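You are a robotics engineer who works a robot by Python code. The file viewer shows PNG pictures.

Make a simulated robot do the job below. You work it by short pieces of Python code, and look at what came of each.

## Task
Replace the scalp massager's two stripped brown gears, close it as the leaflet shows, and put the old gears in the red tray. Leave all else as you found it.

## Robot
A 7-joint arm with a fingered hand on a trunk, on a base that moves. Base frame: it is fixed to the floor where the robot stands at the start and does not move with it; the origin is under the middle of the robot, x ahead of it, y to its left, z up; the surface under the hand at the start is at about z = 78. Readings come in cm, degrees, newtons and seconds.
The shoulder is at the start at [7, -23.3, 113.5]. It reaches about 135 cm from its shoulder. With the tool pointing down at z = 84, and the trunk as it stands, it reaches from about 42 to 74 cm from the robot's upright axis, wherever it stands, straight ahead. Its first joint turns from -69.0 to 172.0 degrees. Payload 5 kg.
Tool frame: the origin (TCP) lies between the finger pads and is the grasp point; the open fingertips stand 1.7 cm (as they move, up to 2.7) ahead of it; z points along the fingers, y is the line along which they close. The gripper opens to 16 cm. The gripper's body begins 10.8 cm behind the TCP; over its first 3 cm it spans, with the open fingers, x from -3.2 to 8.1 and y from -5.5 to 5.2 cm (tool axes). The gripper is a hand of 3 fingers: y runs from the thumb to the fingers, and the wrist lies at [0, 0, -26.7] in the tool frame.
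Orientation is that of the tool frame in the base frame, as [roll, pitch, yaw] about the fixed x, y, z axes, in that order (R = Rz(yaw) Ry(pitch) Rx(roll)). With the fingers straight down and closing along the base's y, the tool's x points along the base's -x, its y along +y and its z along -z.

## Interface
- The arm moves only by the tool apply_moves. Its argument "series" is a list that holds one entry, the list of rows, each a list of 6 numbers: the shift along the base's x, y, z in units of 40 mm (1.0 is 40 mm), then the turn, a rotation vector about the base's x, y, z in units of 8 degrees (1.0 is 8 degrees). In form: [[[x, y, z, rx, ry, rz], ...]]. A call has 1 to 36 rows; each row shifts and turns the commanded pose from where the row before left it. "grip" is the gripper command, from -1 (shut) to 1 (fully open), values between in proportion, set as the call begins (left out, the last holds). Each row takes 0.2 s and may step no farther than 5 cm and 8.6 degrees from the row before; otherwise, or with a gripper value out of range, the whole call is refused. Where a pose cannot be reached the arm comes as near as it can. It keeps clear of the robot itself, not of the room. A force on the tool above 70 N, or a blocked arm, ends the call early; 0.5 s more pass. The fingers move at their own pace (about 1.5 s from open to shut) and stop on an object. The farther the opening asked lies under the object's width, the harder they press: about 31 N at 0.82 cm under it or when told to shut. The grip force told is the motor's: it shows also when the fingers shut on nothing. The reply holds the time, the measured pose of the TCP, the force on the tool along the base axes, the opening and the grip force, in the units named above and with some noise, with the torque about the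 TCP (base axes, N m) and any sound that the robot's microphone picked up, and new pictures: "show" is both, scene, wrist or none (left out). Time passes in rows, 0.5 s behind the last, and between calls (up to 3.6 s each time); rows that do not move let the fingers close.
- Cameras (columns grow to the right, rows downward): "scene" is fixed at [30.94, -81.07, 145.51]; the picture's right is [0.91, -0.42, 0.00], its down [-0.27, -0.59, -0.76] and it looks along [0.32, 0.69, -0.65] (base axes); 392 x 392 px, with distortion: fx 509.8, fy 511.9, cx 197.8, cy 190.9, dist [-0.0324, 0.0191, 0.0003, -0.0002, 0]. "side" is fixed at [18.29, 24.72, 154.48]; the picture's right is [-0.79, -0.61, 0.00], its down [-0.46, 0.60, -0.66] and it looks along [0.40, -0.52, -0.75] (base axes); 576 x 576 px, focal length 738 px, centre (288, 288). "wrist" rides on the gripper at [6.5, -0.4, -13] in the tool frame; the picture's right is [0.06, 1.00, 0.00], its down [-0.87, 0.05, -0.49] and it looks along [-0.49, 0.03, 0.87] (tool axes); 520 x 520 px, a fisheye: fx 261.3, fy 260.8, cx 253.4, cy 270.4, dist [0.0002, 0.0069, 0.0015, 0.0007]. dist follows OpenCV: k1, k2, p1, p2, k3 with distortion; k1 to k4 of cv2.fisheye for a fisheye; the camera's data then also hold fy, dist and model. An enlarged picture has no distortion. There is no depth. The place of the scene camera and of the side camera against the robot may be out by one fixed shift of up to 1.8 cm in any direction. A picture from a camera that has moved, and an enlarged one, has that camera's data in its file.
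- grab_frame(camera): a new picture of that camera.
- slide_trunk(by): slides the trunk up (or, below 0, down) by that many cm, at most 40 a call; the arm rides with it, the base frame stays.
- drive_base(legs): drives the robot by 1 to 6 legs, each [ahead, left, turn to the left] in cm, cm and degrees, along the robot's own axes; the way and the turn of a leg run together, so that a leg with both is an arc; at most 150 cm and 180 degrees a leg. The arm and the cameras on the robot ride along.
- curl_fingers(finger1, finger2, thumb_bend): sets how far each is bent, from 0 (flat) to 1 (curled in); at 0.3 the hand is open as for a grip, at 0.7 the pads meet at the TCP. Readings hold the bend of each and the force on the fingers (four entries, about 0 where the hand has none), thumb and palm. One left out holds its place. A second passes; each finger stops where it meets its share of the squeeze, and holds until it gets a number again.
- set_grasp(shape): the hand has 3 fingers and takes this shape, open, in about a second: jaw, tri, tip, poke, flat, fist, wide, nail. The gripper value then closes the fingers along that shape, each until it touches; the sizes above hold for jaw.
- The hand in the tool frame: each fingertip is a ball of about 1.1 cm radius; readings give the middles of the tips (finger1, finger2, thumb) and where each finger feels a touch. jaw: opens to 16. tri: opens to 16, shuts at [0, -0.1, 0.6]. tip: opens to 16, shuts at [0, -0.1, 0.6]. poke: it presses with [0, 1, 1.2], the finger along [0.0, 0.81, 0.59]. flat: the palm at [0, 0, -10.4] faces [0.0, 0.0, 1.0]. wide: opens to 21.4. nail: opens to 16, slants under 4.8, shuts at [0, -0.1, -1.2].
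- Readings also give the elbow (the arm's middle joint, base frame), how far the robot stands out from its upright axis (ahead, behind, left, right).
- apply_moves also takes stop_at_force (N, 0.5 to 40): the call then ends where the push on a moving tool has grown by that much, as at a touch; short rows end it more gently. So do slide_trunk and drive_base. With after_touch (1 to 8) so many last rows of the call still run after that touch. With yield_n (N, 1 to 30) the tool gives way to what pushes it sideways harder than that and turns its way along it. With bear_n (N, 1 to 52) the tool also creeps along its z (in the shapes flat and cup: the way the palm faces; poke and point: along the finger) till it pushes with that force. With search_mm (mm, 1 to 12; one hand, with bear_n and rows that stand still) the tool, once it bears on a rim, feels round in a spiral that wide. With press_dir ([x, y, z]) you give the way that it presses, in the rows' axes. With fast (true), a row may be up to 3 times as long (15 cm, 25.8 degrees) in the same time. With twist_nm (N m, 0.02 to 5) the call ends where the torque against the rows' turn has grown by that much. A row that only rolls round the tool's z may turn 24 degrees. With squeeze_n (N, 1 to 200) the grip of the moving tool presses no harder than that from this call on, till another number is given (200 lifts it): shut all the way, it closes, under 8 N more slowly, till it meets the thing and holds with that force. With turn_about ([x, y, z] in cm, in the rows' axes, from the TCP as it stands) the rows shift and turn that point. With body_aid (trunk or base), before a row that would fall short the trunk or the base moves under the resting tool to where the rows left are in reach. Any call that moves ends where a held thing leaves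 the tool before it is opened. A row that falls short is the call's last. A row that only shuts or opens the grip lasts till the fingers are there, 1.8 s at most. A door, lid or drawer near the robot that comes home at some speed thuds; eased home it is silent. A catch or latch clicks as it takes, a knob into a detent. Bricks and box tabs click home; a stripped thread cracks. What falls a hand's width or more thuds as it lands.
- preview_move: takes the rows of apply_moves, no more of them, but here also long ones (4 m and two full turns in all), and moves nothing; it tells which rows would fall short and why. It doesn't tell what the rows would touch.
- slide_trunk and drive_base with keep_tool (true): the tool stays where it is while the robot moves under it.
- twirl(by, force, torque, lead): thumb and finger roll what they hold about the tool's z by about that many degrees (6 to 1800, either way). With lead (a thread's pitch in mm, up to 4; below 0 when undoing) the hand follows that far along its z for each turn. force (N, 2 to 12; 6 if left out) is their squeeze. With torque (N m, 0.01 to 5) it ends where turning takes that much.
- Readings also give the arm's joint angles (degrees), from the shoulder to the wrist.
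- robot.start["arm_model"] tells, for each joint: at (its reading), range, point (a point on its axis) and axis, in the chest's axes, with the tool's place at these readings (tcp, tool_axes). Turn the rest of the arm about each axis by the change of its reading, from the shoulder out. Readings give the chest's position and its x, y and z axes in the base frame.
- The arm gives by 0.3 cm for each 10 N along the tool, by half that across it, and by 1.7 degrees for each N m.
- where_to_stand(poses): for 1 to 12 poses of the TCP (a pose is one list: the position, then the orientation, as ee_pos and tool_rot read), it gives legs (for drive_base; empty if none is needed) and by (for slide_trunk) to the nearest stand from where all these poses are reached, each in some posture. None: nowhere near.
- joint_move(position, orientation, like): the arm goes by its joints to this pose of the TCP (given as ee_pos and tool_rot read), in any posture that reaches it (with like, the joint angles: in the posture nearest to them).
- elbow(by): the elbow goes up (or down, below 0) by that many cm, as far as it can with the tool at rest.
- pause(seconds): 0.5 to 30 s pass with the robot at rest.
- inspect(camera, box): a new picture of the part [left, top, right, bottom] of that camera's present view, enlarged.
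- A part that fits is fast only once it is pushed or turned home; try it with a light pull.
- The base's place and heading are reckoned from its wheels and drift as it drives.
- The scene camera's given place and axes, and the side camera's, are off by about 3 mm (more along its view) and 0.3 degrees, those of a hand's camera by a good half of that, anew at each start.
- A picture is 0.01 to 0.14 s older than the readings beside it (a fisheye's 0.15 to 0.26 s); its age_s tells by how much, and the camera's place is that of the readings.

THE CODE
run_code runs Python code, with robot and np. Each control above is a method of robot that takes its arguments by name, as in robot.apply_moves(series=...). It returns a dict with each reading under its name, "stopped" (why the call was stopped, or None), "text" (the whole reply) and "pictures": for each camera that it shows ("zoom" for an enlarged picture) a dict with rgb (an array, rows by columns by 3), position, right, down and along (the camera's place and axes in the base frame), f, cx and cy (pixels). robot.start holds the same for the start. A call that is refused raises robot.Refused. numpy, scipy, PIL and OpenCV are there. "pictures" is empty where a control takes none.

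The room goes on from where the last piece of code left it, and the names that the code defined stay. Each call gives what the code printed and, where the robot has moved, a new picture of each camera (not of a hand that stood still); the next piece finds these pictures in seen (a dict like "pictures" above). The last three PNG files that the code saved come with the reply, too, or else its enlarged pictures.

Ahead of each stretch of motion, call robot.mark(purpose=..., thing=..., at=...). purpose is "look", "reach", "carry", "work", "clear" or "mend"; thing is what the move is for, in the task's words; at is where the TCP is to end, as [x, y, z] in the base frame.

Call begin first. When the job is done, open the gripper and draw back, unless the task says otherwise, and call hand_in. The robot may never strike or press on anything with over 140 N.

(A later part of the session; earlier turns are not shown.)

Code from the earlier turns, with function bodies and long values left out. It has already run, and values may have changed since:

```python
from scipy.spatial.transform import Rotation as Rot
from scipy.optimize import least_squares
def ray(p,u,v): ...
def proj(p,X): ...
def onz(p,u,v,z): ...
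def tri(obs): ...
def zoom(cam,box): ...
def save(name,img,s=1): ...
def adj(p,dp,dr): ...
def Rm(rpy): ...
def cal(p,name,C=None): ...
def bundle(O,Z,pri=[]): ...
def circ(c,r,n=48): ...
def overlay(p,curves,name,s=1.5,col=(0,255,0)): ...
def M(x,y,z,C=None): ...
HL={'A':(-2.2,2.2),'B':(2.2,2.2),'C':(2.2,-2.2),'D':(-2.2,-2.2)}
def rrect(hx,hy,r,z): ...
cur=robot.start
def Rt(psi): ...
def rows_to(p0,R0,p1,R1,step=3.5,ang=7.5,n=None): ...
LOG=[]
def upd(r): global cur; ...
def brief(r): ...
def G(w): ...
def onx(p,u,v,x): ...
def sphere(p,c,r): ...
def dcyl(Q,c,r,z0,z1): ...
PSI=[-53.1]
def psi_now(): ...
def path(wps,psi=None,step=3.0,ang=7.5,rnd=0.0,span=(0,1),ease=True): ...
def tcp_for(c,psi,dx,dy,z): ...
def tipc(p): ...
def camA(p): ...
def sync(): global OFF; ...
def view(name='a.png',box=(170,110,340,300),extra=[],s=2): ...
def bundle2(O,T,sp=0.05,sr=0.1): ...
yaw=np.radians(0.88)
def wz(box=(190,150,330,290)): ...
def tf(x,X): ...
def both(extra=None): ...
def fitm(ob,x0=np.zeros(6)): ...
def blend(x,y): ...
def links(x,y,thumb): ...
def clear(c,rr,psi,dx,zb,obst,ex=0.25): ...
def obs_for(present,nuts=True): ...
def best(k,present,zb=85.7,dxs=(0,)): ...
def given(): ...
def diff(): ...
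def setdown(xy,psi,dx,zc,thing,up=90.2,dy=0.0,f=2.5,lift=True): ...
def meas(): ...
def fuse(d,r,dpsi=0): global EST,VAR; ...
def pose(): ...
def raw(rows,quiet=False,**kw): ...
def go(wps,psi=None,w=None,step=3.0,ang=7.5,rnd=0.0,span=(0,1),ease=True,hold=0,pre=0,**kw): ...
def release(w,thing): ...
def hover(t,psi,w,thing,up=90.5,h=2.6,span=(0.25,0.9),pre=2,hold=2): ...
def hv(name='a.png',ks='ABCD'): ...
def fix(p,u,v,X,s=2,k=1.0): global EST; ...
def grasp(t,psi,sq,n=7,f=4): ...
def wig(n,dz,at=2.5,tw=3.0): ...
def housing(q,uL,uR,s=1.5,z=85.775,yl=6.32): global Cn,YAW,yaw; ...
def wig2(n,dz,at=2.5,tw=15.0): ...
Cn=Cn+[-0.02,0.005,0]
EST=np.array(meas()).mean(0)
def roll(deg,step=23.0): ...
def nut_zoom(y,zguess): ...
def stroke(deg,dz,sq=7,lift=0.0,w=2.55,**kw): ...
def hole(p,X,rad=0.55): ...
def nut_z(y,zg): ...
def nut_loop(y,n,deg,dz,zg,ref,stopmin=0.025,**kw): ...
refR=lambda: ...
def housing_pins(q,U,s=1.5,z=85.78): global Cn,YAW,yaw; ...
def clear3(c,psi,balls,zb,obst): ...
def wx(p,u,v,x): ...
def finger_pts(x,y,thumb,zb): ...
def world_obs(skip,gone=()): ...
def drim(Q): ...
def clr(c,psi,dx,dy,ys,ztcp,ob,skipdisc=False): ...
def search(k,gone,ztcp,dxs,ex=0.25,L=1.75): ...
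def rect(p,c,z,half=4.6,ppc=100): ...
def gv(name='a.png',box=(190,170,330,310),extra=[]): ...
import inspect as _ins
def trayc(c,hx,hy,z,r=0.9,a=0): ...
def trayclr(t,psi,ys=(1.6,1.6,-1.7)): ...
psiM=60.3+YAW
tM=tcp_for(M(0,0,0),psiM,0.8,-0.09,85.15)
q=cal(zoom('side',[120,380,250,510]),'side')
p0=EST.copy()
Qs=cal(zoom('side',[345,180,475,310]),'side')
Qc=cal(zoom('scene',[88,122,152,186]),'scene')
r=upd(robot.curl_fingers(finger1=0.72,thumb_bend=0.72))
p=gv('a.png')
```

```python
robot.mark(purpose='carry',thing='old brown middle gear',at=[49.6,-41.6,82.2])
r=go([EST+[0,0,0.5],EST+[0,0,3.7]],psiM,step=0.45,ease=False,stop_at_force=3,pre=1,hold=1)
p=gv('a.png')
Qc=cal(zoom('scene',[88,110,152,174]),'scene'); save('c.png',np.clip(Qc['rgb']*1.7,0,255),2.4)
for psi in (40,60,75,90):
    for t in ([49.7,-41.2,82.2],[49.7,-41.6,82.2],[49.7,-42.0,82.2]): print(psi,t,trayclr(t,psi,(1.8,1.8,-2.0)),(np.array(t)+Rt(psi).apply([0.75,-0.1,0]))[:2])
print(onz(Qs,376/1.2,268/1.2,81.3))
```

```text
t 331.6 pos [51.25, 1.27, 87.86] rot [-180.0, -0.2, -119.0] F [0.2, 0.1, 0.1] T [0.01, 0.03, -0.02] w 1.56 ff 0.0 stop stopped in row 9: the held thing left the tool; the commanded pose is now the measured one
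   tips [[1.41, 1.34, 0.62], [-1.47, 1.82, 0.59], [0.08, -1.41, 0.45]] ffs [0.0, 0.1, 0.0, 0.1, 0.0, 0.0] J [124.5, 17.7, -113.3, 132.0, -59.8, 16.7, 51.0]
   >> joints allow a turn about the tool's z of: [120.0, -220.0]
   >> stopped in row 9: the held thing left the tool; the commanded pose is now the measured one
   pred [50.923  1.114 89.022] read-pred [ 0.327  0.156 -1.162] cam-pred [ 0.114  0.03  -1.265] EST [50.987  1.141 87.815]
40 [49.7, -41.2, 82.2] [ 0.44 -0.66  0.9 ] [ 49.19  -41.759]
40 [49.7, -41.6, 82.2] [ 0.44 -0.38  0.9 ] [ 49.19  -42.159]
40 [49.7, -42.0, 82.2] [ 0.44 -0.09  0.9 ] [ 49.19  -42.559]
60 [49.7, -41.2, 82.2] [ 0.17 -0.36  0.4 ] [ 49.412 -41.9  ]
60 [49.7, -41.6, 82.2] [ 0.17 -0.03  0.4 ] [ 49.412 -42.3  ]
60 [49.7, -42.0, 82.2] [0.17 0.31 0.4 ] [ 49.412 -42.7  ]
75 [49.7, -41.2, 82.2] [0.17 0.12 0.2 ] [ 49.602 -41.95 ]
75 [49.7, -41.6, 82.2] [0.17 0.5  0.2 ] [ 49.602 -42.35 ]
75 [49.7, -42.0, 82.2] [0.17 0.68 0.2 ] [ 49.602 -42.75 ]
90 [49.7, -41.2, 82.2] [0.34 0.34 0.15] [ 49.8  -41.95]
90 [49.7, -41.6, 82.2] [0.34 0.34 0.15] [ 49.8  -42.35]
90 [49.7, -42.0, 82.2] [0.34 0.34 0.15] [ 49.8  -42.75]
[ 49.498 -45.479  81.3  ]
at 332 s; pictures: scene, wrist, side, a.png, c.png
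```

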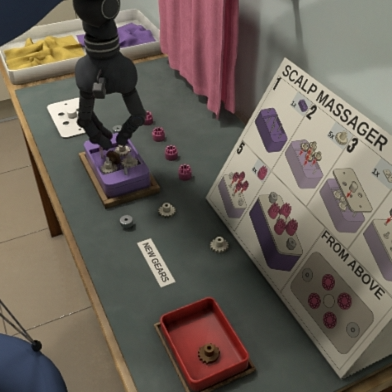

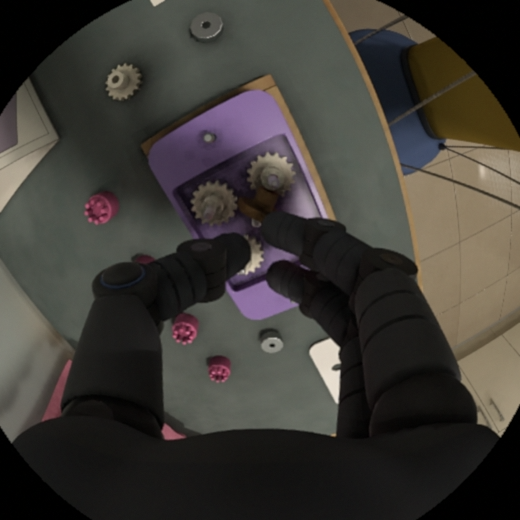

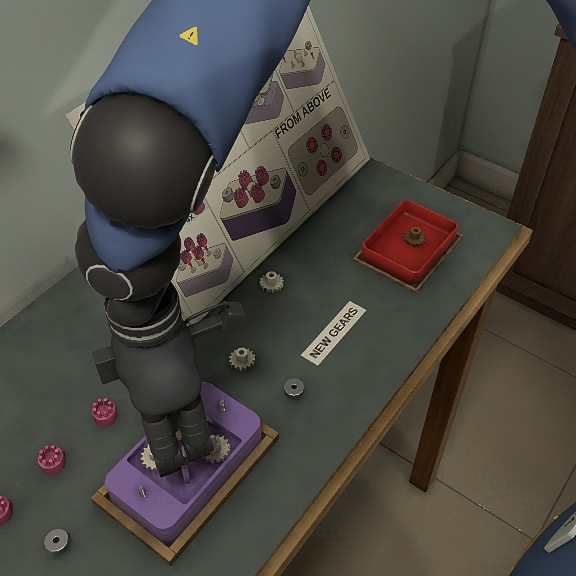

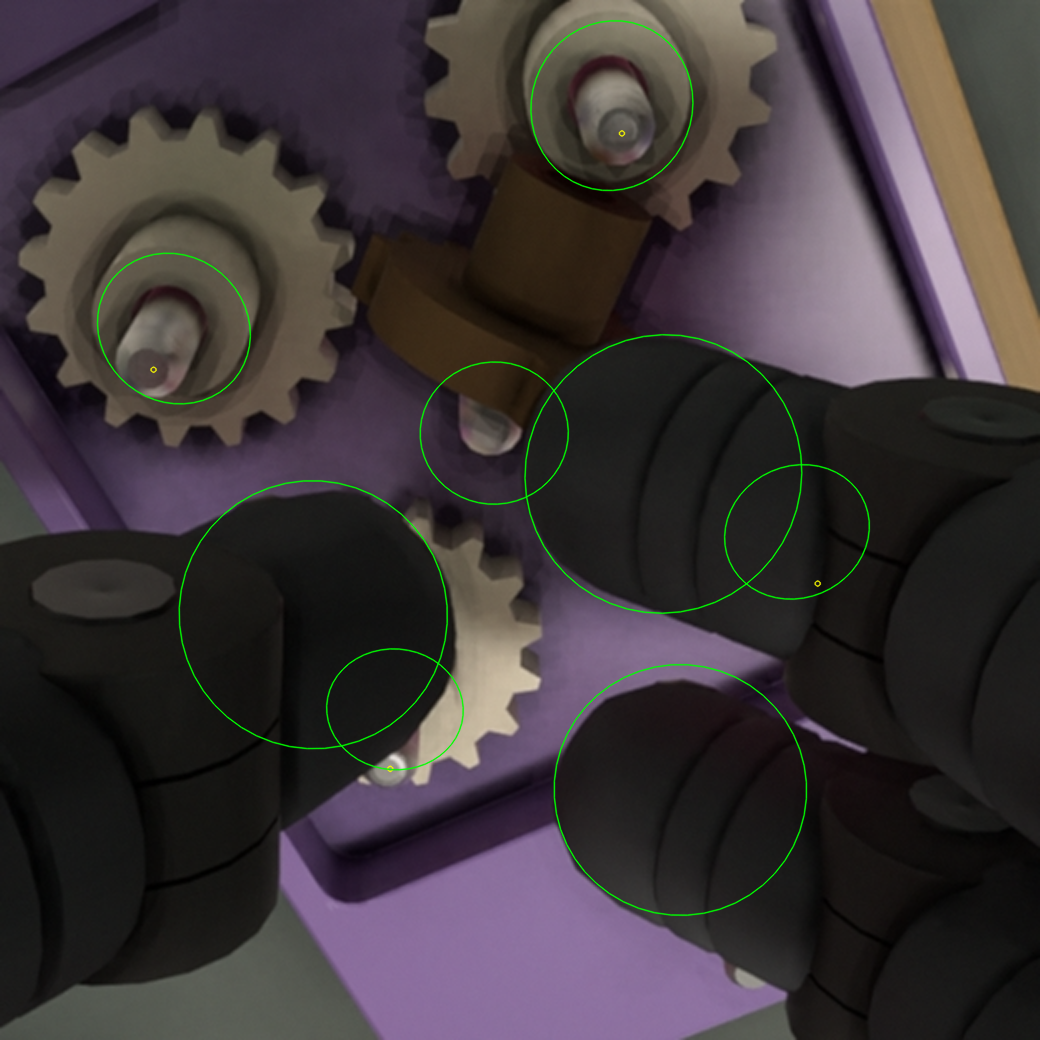

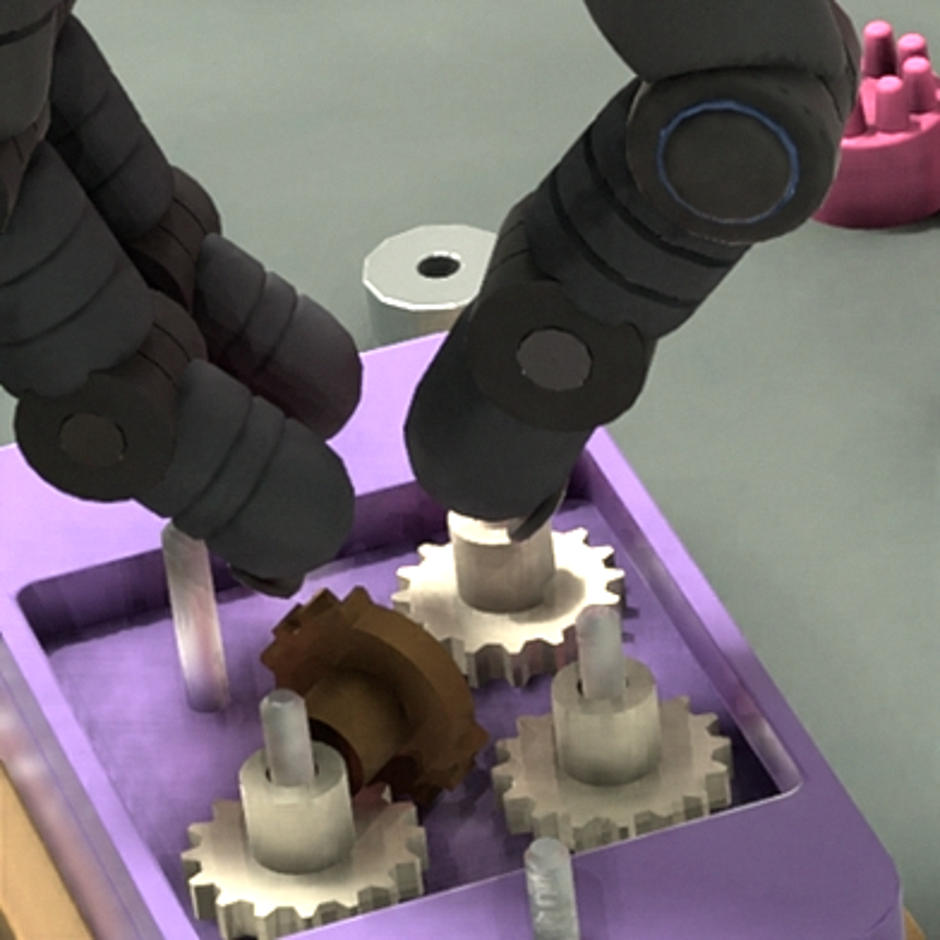

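```python
print(cur['text'])
fix(p,492,432,M(0,0,84.45))
pw=wz((220,170,310,260)); save('a.png',np.clip(pw['rgb']*2.2,0,255),2)
Qc=cal(zoom('scene',[96,138,136,178]),'scene'); save('c.png',np.clip(Qc['rgb']*2.2,0,255),3.5)
Qs=cal(zoom('side',[150,405,246,501]),'side'); save('b.png',np.clip(Qs['rgb']*1.9,0,255),1.7)
print(pw['rgb'].shape,Qc['rgb'].shape,Qs['rgb'].shape)
```

```text
t: 331.6
ee_pos: [51.25, 1.27, 87.86]
tool_rot: [-180.0, -0.2, -119.0]
ft_force: [0.2, 0.1, 0.1]
ft_torque: [0.01, 0.03, -0.02]
gripper_width: 1.56
finger_force: 0.0
shape: fingers
bend: [0.69, 0.66, 0.68]
finger forces: [0.0, 0.1, 0.0, 0.1, 0.0, 0.0]
fingertips: [[1.41, 1.34, 0.62], [-1.47, 1.82, 0.59], [0.08, -1.41, 0.45]]
joint angles: [124.5, 17.7, -113.3, 132.0, -59.8, 16.7, 51.0]
elbow: [52.55, -37.26, 143.34]
joints allow a turn about the tool's z of: [120.0, -220.0]
trunk travel left (down, up): [-52.7, 41.3]
robot x, y, heading: [-0.05, 0.41, -0.3]
stands out: [62.6, 28.0, 28.0, 46.8]
chest position: [0.34, -0.34, 113.62]
chest axes: [[1.0, 0.0, -0.0041], [0.0, 1.0, 0.0024], [0.0041, -0.0024, 1.0]]
stopped in row 9: the held thing left the tool; the commanded pose is now the measured one
fix [-0.025 -0.006  0.   ]
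(520, 520, 3) (392, 392, 3) (576, 576, 3)
at 332 s; pictures: a.png, c.png, b.png
```

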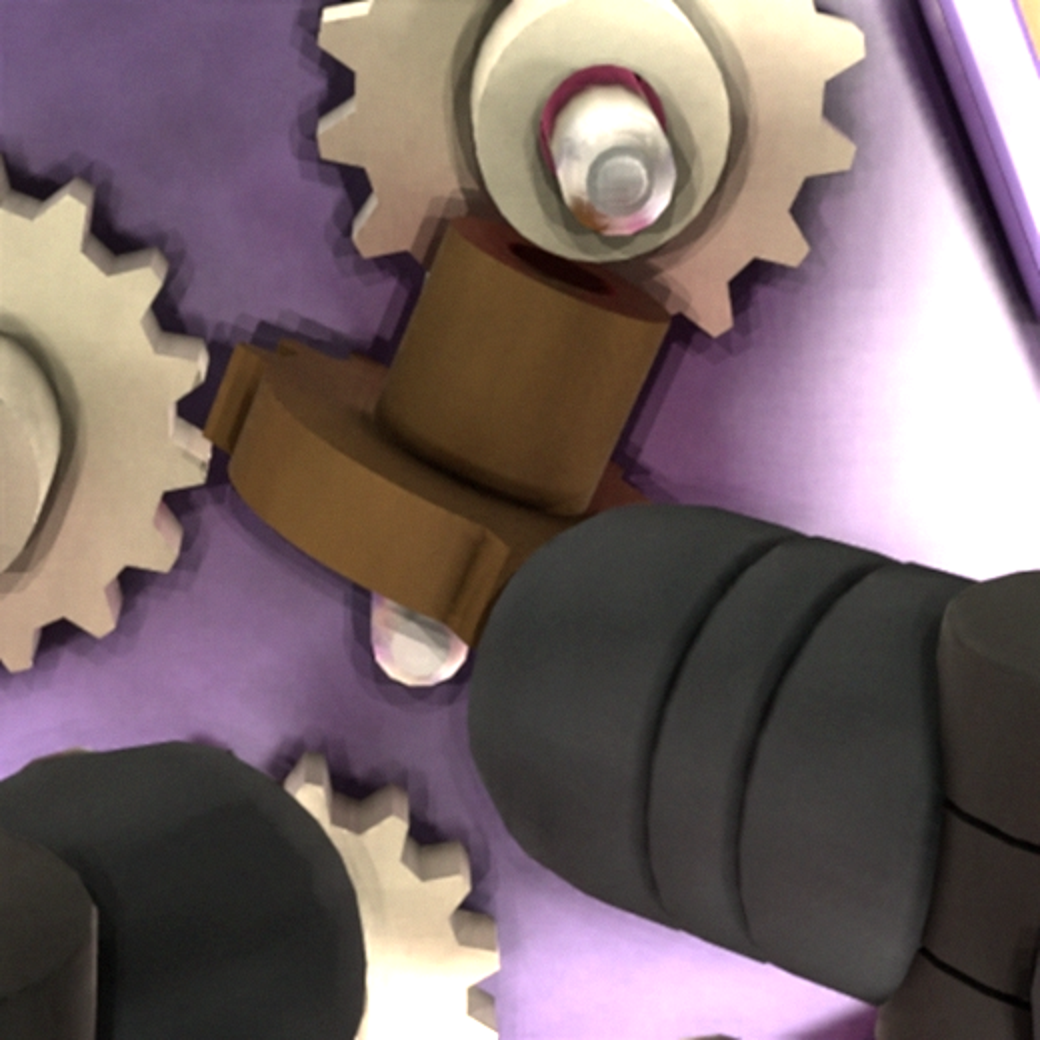

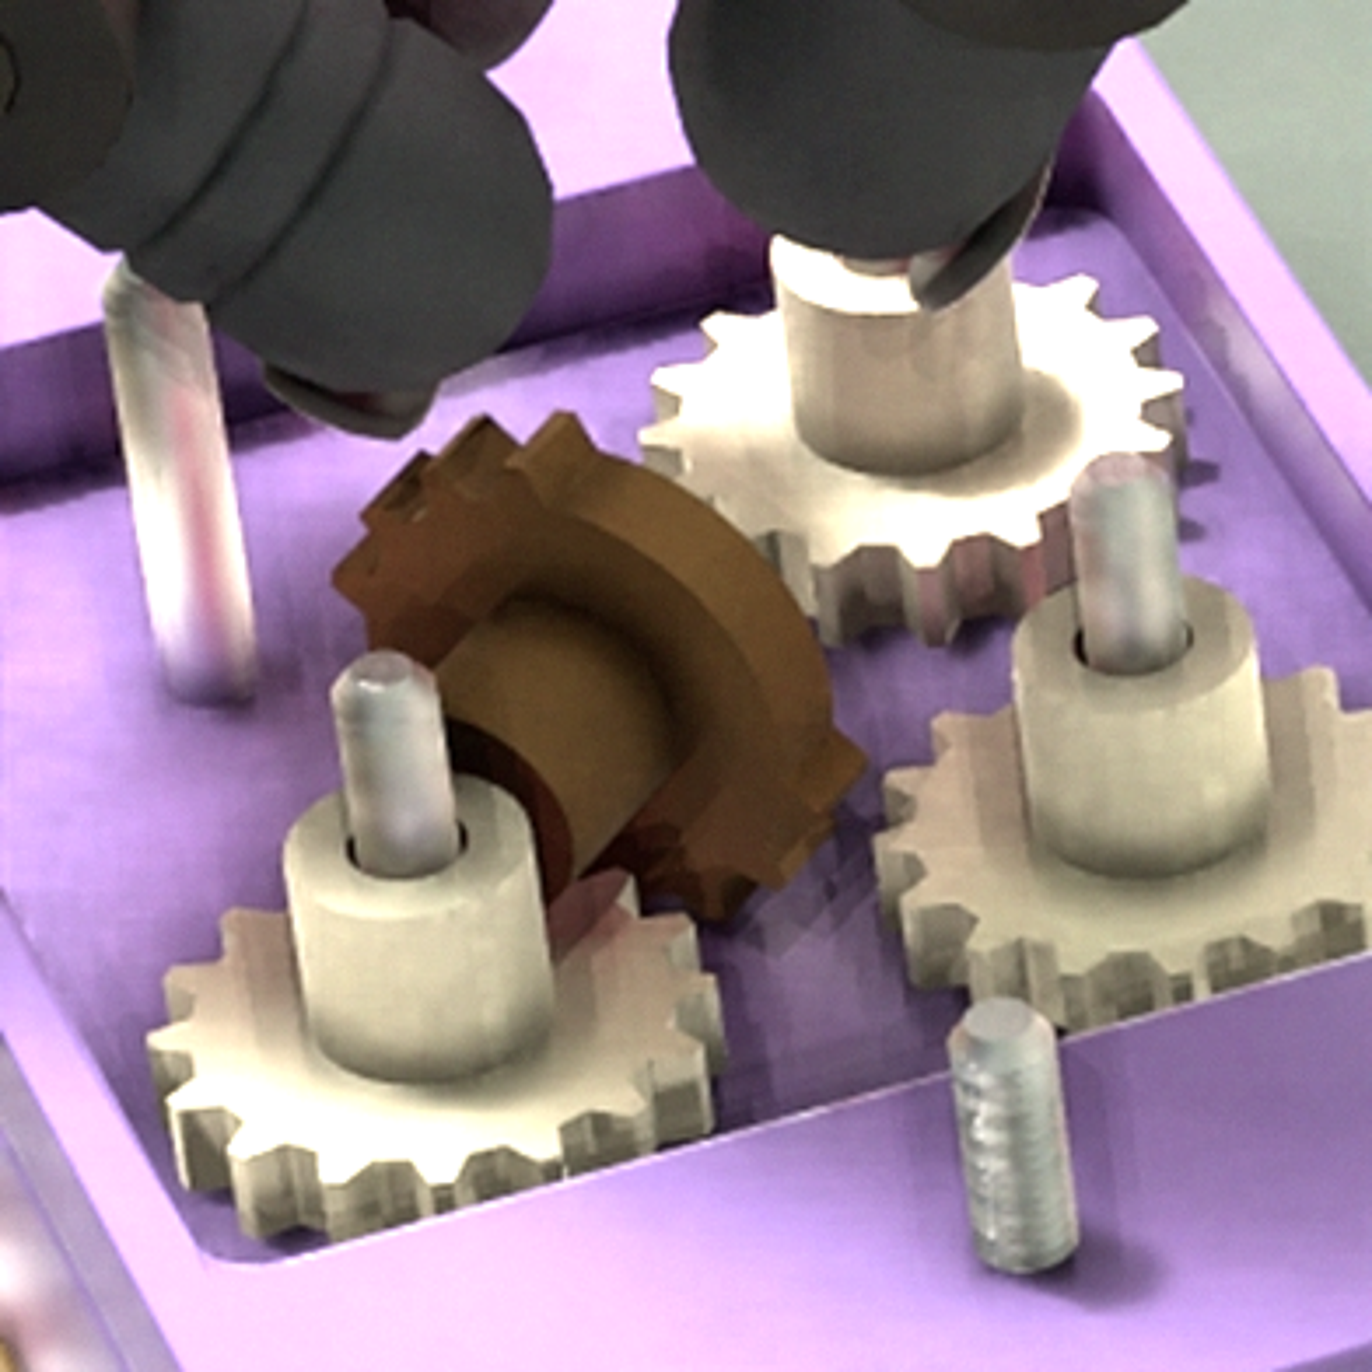

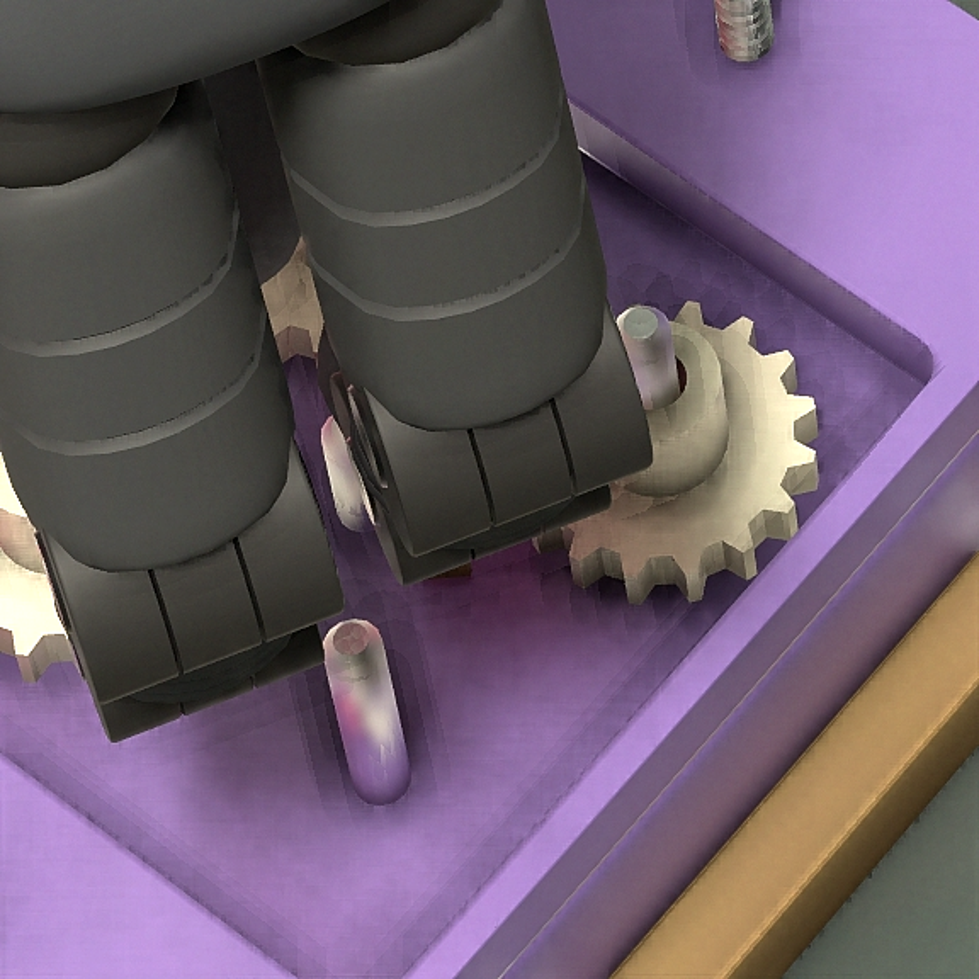

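```python
def gax(x): return np.array([np.cos(x[3])*np.cos(x[4]),np.sin(x[3])*np.cos(x[4]),np.sin(x[4])])
def gcirc(x,h,r,n=721):
    a=gax(x); e1=np.cross([0,0,1.],a); e1/=np.linalg.norm(e1); e2=np.cross(a,e1); t=np.linspace(0,2*np.pi,n)
    return x[:3]+h*a+r*(np.outer(np.cos(t),e1)+np.outer(np.sin(t),e2))
obs=[(pw,2,0.57,None,[(265,385),(400,480),(480,527)]),(pw,2,0,None,[(230,475),(270,530),(350,580),(440,620)]),(pw,2,1.78,0.7,[(452,222),(500,262),(590,305),(668,320)]),(pw,2,0.57,0.7,[(378,420),(420,470),(500,508),(585,512)]),
     (Qc,3.5,0.57,None,[(545,508),(640,560),(720,640),(770,760)]),(Qc,3.5,0,None,[(605,455),(700,505),(780,590),(832,720)]),(Qc,3.5,1.78,0.7,[(450,715),(520,765),(565,840)]),(Qc,3.5,0.57,0.7,[(510,600),(600,620),(670,690)])]
def res(x):
    o=[]
    for p_,s,h,r_,U in obs:
        c=proj(p_,gcirc(x,h,x[5] if r_ is None else r_,1441))*s
        o+=[np.linalg.norm(c-u,axis=1).min() for u in U]
    return np.array(o)
s_=least_squares(res,[50.3,0.1,84.5,np.radians(-125),np.radians(-12),1.38],diff_step=1e-4); gx=s_.x
print(gx,np.degrees(gx[3:5]),np.round(s_.fun,1)); print('housing coords',Rot.from_euler('z',-yaw).apply(gx[:3]-Cn))
cvs=[gcirc(gx,0,gx[5]),gcirc(gx,0.57,gx[5]),gcirc(gx,0.57,1.63),gcirc(gx,0.57,0.7),gcirc(gx,1.78,0.7)]+[M(*HL[k],85.78)[None] for k in 'ABCD']
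print('lowest',gcirc(gx,0.57,1.63)[:,2].min(),gcirc(gx,1.78,.7)[:,2].min(),'top',gcirc(gx,0,1.63)[:,2].max())
overlay(dict(pw,rgb=np.clip(pw['rgb']*2.2,0,255)),cvs,'a.png',1.8); overlay(dict(Qc,rgb=np.clip(Qc['rgb']*2.2,0,255)),cvs,'c.png',2.4)
```

```text
[50.231  0.092 84.149 -2.428 -0.022  1.37 ] [-139.129   -1.253] [ 7.4  5.6  0.7  6.2 10.3  6.7  1.9  8.9  2.1  4.9  0.5  2.4  4.3  2.4  0.1  1.1  4.9  7.1  9.8  1.7  0.3  2.8  0.8  3.9  4.5  5.1  0.6  1.3  2. ]
housing coords [-0.338 -0.404 84.149]
lowest 82.50676521395329 83.41007703263412 top 85.77845263163135
at 332 s; pictures: a.png, c.png
```

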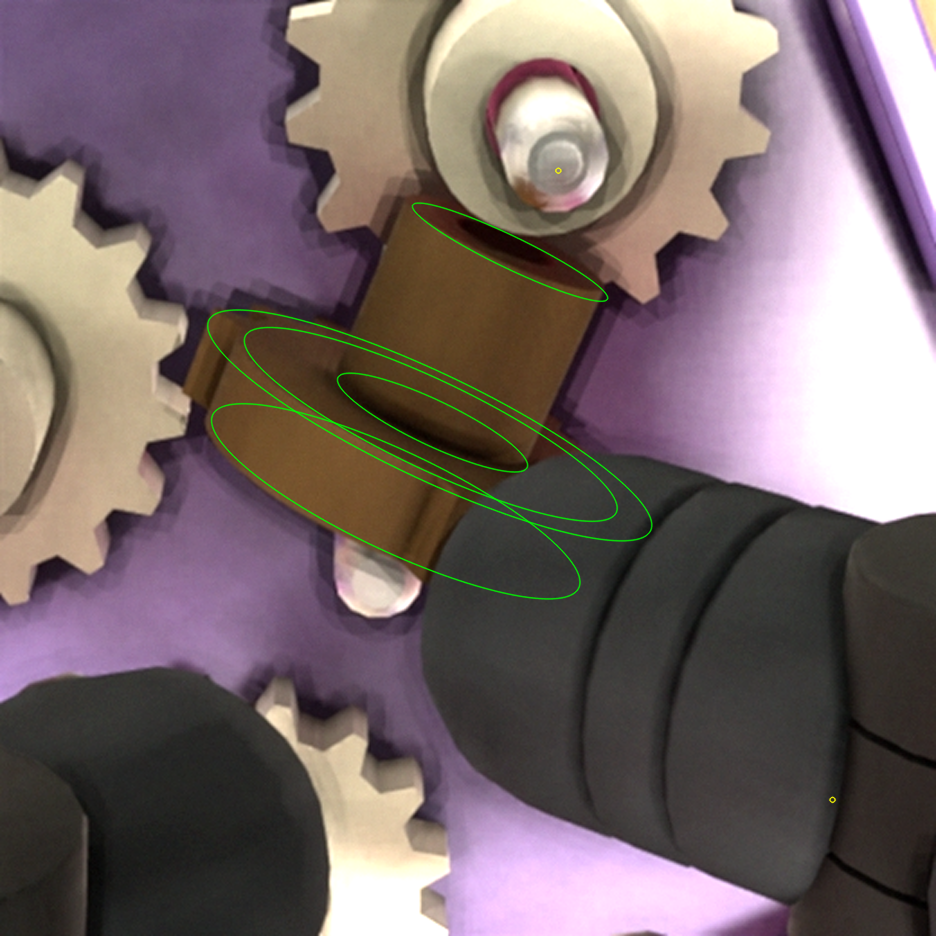

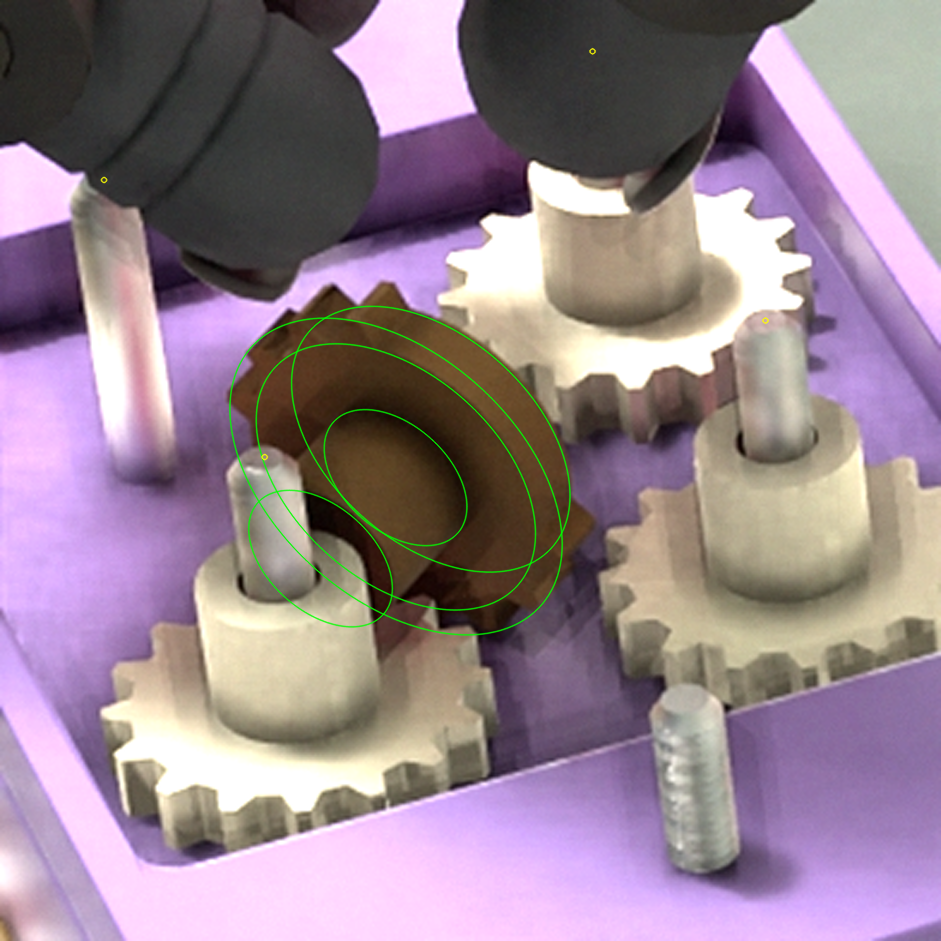

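```python
a_=gax(gx); e_=np.cross([0,0,1.],a_); e_/=np.linalg.norm(e_); v_=np.cross(a_,e_); print(a_,e_,v_)
def GP(lat,v,h): return gx[:3]+lat*e_+v*v_+h*a_
def tooth(al,r=1.63): return np.array([GP(r*np.cos(np.radians(al)),r*np.sin(np.radians(al)),h) for h in (0,0.57)])
for ph in (4,):
    cvs=[tooth(ph+22.5*k) for k in range(16)]+[GP(1.63*np.cos(np.radians(ph+22.5*k)),1.63*np.sin(np.radians(ph+22.5*k)),0.57)[None] for k in (0,4,12)]
    overlay(dict(pw,rgb=np.clip(pw['rgb']*3,0,255)),cvs,'a.png',1.8); overlay(dict(Qc,rgb=np.clip(Qc['rgb']*3,0,255)),cvs,'c.png',3)
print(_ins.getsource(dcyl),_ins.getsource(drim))
for L in LOG[-5:]: print(L.get('t'),L['ee_pos'],L['ft_force'],L['finger forces'],L['bend'])
```

```text
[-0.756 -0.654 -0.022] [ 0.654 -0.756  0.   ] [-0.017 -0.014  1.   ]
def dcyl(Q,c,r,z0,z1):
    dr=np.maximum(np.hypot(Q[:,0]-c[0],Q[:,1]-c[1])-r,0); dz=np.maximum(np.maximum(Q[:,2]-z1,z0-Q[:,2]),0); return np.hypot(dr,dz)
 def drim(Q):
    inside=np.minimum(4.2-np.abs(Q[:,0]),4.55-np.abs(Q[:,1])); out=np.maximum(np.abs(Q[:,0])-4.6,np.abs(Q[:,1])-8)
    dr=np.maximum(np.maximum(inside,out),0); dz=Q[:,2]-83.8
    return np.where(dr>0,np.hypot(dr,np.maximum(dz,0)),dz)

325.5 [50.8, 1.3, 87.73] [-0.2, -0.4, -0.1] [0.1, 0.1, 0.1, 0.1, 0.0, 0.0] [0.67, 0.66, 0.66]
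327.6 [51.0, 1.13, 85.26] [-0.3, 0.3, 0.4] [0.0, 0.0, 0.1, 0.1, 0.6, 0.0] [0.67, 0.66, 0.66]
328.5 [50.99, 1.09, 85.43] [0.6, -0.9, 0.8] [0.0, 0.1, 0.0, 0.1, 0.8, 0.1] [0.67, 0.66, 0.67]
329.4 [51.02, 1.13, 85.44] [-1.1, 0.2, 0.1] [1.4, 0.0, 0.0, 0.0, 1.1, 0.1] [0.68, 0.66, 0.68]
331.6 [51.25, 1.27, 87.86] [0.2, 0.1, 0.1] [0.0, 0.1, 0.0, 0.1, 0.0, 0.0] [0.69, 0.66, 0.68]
at 332 s; pictures: a.png, c.png
```

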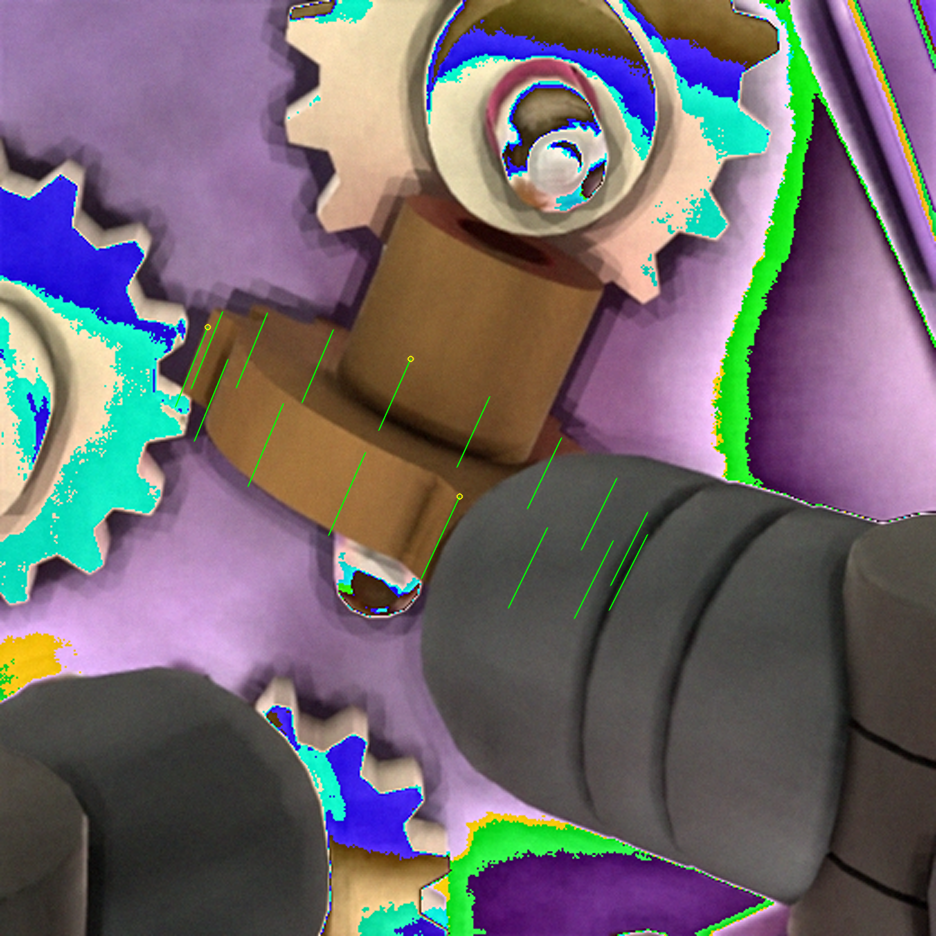

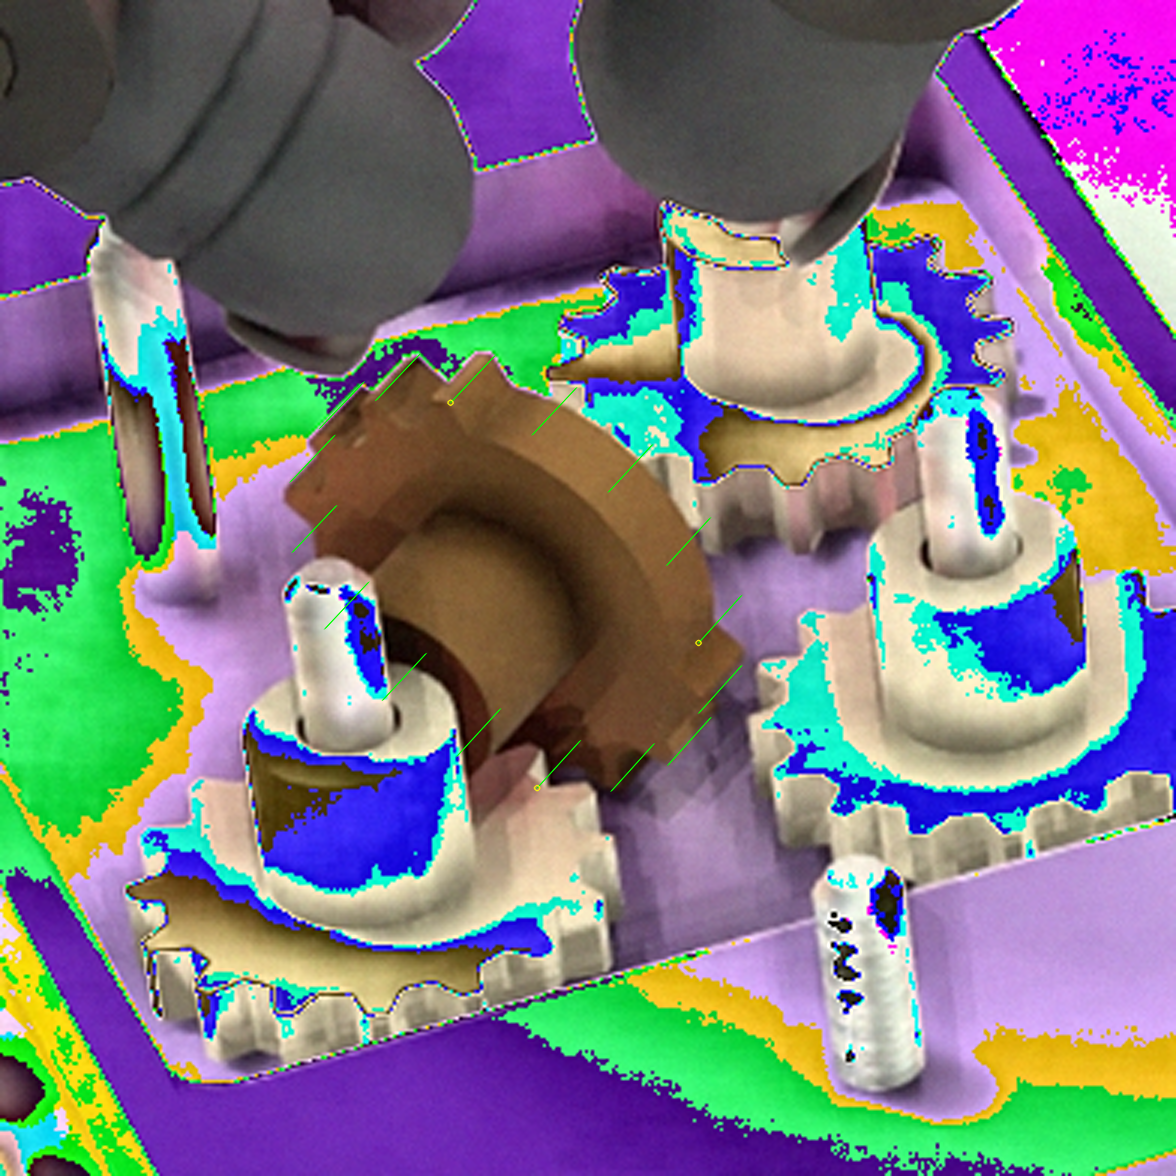

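```python
def fpts_tool(x,y,th):
    F=finger_pts(x,y,th,0.0); F[:,2]=(0.5 if th else 0.6)-F[:,2]
    if th: F[F[:,3]>0.5,3]+=0.04
    return F
def clr6(t,R,ys,ob,detail=False):
    out=[]
    for x,y,th in zip((1.47,-1.47,0.03),ys,(0,0,1)):
        F=fpts_tool(x,y,th); W=t+R.apply(F[:,:3]); Q=Rot.from_euler('z',-yaw).apply(W-Cn)
        d=[(dcyl(Q,*o)-F[:,3]).min() for o in ob]+[(drim(Q)-F[:,3]).min()]
        i=int(np.argmin(d)); out.append((round(float(d[i]),2),(ob[i][0],ob[i][1]) if i<len(ob) else 'rim'))
    return out
def gearclr(t,R,ys):
    out=[]
    for x,y,th in zip((1.47,-1.47,0.03),ys,(0,0,1)):
        F=fpts_tool(x,y,th); W=t+R.apply(F[:,:3])-gx[:3]; Q=np.c_[W@e_,W@v_,W@a_]
        out.append((np.round(Q[0],2).tolist(),round(float((dcyl(Q,(0,0),1.36,0,0.57)-F[:,3]).min()),2),round(float((dcyl(Q,(0,0),0.7,0,1.78)-F[:,3]).min()),2)))
    return out
ob=[((0,y),0.27,83.8,85.35) for y in(-6.32,6.32)]+[(c,0.27,82.8,85.72) for c in HL.values()]+[((0,0),0.25,82.8,84.4)]+[(HL[k],0.7,82.8,84.57) for k in 'BCD']+[(HL[k],1.4,82.8,83.37) for k in 'BCD']
for (lat,v,psi,tl) in ((-1.0,1.36,97,7),(-1.15,1.25,97,7),(-1.3,1.1,97,6),(-1.3,1.1,95,6),(-1.45,0.9,94,5),(-1.15,1.25,95,7)):
    R=Rot.from_rotvec(-e_*np.radians(tl))*Rt(psi); t=GP(lat,v,1.5)-R.apply([1.47,1.15,0.6])
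    print(lat,v,psi,tl,t); 
    for ys in ((1.45,3.3,-1.55),(1.15,3.3,-1.25)): print('   ',clr6(t,R,ys,ob),gearclr(t,R,ys))
```

```text
-1.0 1.36 97 7 [49.427  1.486 85.855]
    [(0.2, ((-2.2, -2.2), 0.7)), (0.53, 'rim'), (0.05, ((0, 0), 0.25))] [([-1.17, 1.4, 1.75], 0.21, 0.07), ([-4.64, 1.38, 1.65], 2.59, 3.09), ([-0.79, 1.01, -1.59], 0.37, 0.45)]
    [(0.15, ((-2.2, -2.2), 0.7)), (0.53, 'rim'), (0.0, ((0, 0), 0.25))] [([-1.0, 1.36, 1.5], -0.06, -0.06), ([-4.64, 1.38, 1.65], 2.59, 3.09), ([-0.96, 1.05, -1.35], 0.12, 0.27)]
-1.15 1.25 97 7 [49.331  1.601 85.745]
    [(0.25, ((-2.2, -2.2), 0.7)), (0.49, 'rim'), (0.03, ((2.2, 2.2), 0.27))] [([-1.32, 1.29, 1.75], 0.22, 0.09), ([-4.79, 1.27, 1.65], 2.7, 3.21), ([-0.94, 0.9, -1.59], 0.37, 0.45)]
    [(0.22, ((-2.2, -2.2), 0.7)), (0.49, 'rim'), (0.0, ((0, 0), 0.25))] [([-1.15, 1.25, 1.5], -0.06, -0.05), ([-4.79, 1.27, 1.65], 2.7, 3.21), ([-1.11, 0.94, -1.35], 0.12, 0.27)]
-1.3 1.1 97 6 [49.23   1.712 85.627]
    [(0.27, ((-2.2, -2.2), 0.7)), (0.39, 'rim'), (0.02, ((2.2, 2.2), 0.27))] [([-1.47, 1.13, 1.75], 0.23, 0.1), ([-4.94, 1.12, 1.65], 2.81, 3.31), ([-1.09, 0.81, -1.6], 0.38, 0.46)]
    [(0.24, ((-2.2, -2.2), 0.7)), (0.39, 'rim'), (0.04, ((0, 0), 0.25))] [([-1.3, 1.1, 1.5], -0.06, -0.05), ([-4.94, 1.12, 1.65], 2.81, 3.31), ([-1.26, 0.84, -1.35], 0.13, 0.3)]
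-1.3 1.1 95 6 [49.285  1.677 85.625]
    [(0.28, ((-2.2, -2.2), 0.7)), (0.35, 'rim'), (-0.01, ((0, 0), 0.25))] [([-1.48, 1.13, 1.74], 0.22, 0.11), ([-4.94, 1.1, 1.52], 2.77, 3.31), ([-0.98, 0.81, -1.59], 0.36, 0.43)]
    [(0.24, ((-2.2, -2.2), 0.7)), (0.35, 'rim'), (-0.03, ((0, 0), 0.25))] [([-1.3, 1.1, 1.5], -0.06, -0.05), ([-4.94, 1.1, 1.52], 2.77, 3.31), ([-1.16, 0.84, -1.35], 0.12, 0.25)]
-1.45 0.9 94 5 [49.212  1.771 85.456]
    [(0.32, ((-2.2, -2.2), 0.7)), (0.17, 'rim'), (-0.03, ((0, 0), 0.25))] [([-1.63, 0.93, 1.74], 0.23, 0.12), ([-5.09, 0.9, 1.46], 2.86, 3.42), ([-1.08, 0.66, -1.59], 0.36, 0.41)]
    [(0.27, ((-2.2, -2.2), 0.7)), (0.17, 'rim'), (-0.04, ((0, 0), 0.25))] [([-1.45, 0.9, 1.5], -0.06, -0.04), ([-5.09, 0.9, 1.46], 2.86, 3.42), ([-1.26, 0.69, -1.35], 0.12, 0.25)]
-1.15 1.25 95 7 [49.386  1.566 85.743]
    [(0.25, ((-2.2, -2.2), 0.7)), (0.41, 'rim'), (-0.02, ((0, 0), 0.25))] [([-1.33, 1.28, 1.74], 0.22, 0.1), ([-4.79, 1.25, 1.52], 2.67, 3.2), ([-0.83, 0.9, -1.58], 0.36, 0.42)]
    [(0.22, ((-2.2, -2.2), 0.7)), (0.41, 'rim'), (-0.05, ((0, 0), 0.25))] [([-1.15, 1.25, 1.5], -0.06, -0.05), ([-4.79, 1.25, 1.52], 2.67, 3.2), ([-1.01, 0.94, -1.34], 0.11, 0.24)]
at 332 s; pictures: none, as the robot has not moved
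```

```python
def go6(wps,R1,n,span=(0,1),hold=0,pre=0,**kw):
    p0,R0=pose(); D=np.array([p0]+[np.array(w,float) for w in wps]); s=np.r_[0,np.cumsum(np.linalg.norm(np.diff(D,axis=0),axis=1)+1e-9)]
    u=np.linspace(0,1,n+1); Q=np.stack([np.interp(u*s[-1],s,D[:,k]) for k in range(3)],1); f=np.clip((u-span[0])/(span[1]-span[0]),0,1)
    rv=(R1*R0.inv()).as_rotvec(degrees=True)
    rows=[[0]*6]*pre+[list(np.r_[(Q[i+1]-Q[i])/4,rv*(f[i+1]-f[i])/8]) for i in range(n)]+[[0]*6]*hold
    return raw(rows,**kw)
R6=Rot.from_rotvec(-e_*np.radians(6.5))*Rt(97); t6=GP(-1.15,1.25,1.5)-R6.apply([1.47,1.15,0.6]); print(t6,clr6(t6,R6,(1.45,3.3,-1.52),ob))
robot.mark(purpose='mend',thing='old brown middle gear',at=list(t6))
r=upd(robot.curl_fingers(finger1=0.682,finger2=0.578,thumb_bend=0.686)); brief(r)
r=go6([EST+[0,0,0.5],t6+[0,0,2.55],t6+[0,0,2.2]],R6,7,span=(0.1,0.9),hold=2,squeeze_n=200); PSI[0]=97
gcv=lambda:[gcirc(gx,0,1.37),gcirc(gx,0.57,1.37),gcirc(gx,1.78,0.7)]
p=view('a.png',(190,170,330,310),[M(*HL[k],85.78)[None] for k in 'ABCD']+[M(0,0,84.45)[None]]+gcv())
Qc=cal(zoom('scene',[88,122,152,186]),'scene'); save('c.png',np.clip(Qc['rgb']*1.7,0,255),2.4)
```

```text
[49.329  1.599 85.761] [(0.24, ((-2.2, -2.2), 0.7)), (0.48, 'rim'), (0.05, ((0, 0), 0.25))]
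t 332.4 pos [51.24, 1.26, 87.87] rot [-180.0, -0.2, -119.0] F [0.5, -0.1, -0.3] T [-0.01, 0.02, 0.0] w 1.87 ff 0.1 stop None
   tips [[1.47, 1.45, 0.73], [-1.53, 2.09, 0.54], [0.05, -1.65, 0.53]] ffs [0.1, 0.0, 0.1, 0.0, 0.0, 0.1] J [124.5, 17.7, -113.3, 132.0, -59.8, 16.7, 51.0]
   >> mean force: [0.11, 0.32, 0.16]
t 334.7 pos [49.42, 1.61, 87.93] rot [174.5, -3.2, -82.7] F [-0.8, -0.8, 0.0] T [0.01, -0.01, -0.01] w 1.88 ff 0.1 stop None
   tips [[1.47, 1.45, 0.73], [-1.45, 3.61, 0.6], [0.05, -1.65, 0.53]] ffs [0.0, 0.0, 0.0, 0.0, 0.0, 0.1] J [125.5, 14.4, -114.4, 129.8, -59.2, 23.5, 15.3]
   >> mean force: [-0.3, -0.16, 0.15]
   >> joints allow a turn about the tool's z of: [160.0, -190.0]
   pred [49.329  1.599 87.961] read-pred [ 0.091  0.011 -0.031] cam-pred [ 0.1   -0.161 -0.117] EST [49.363  1.572 87.918]
at 335 s; pictures: scene, wrist, side, a.png, c.png
```

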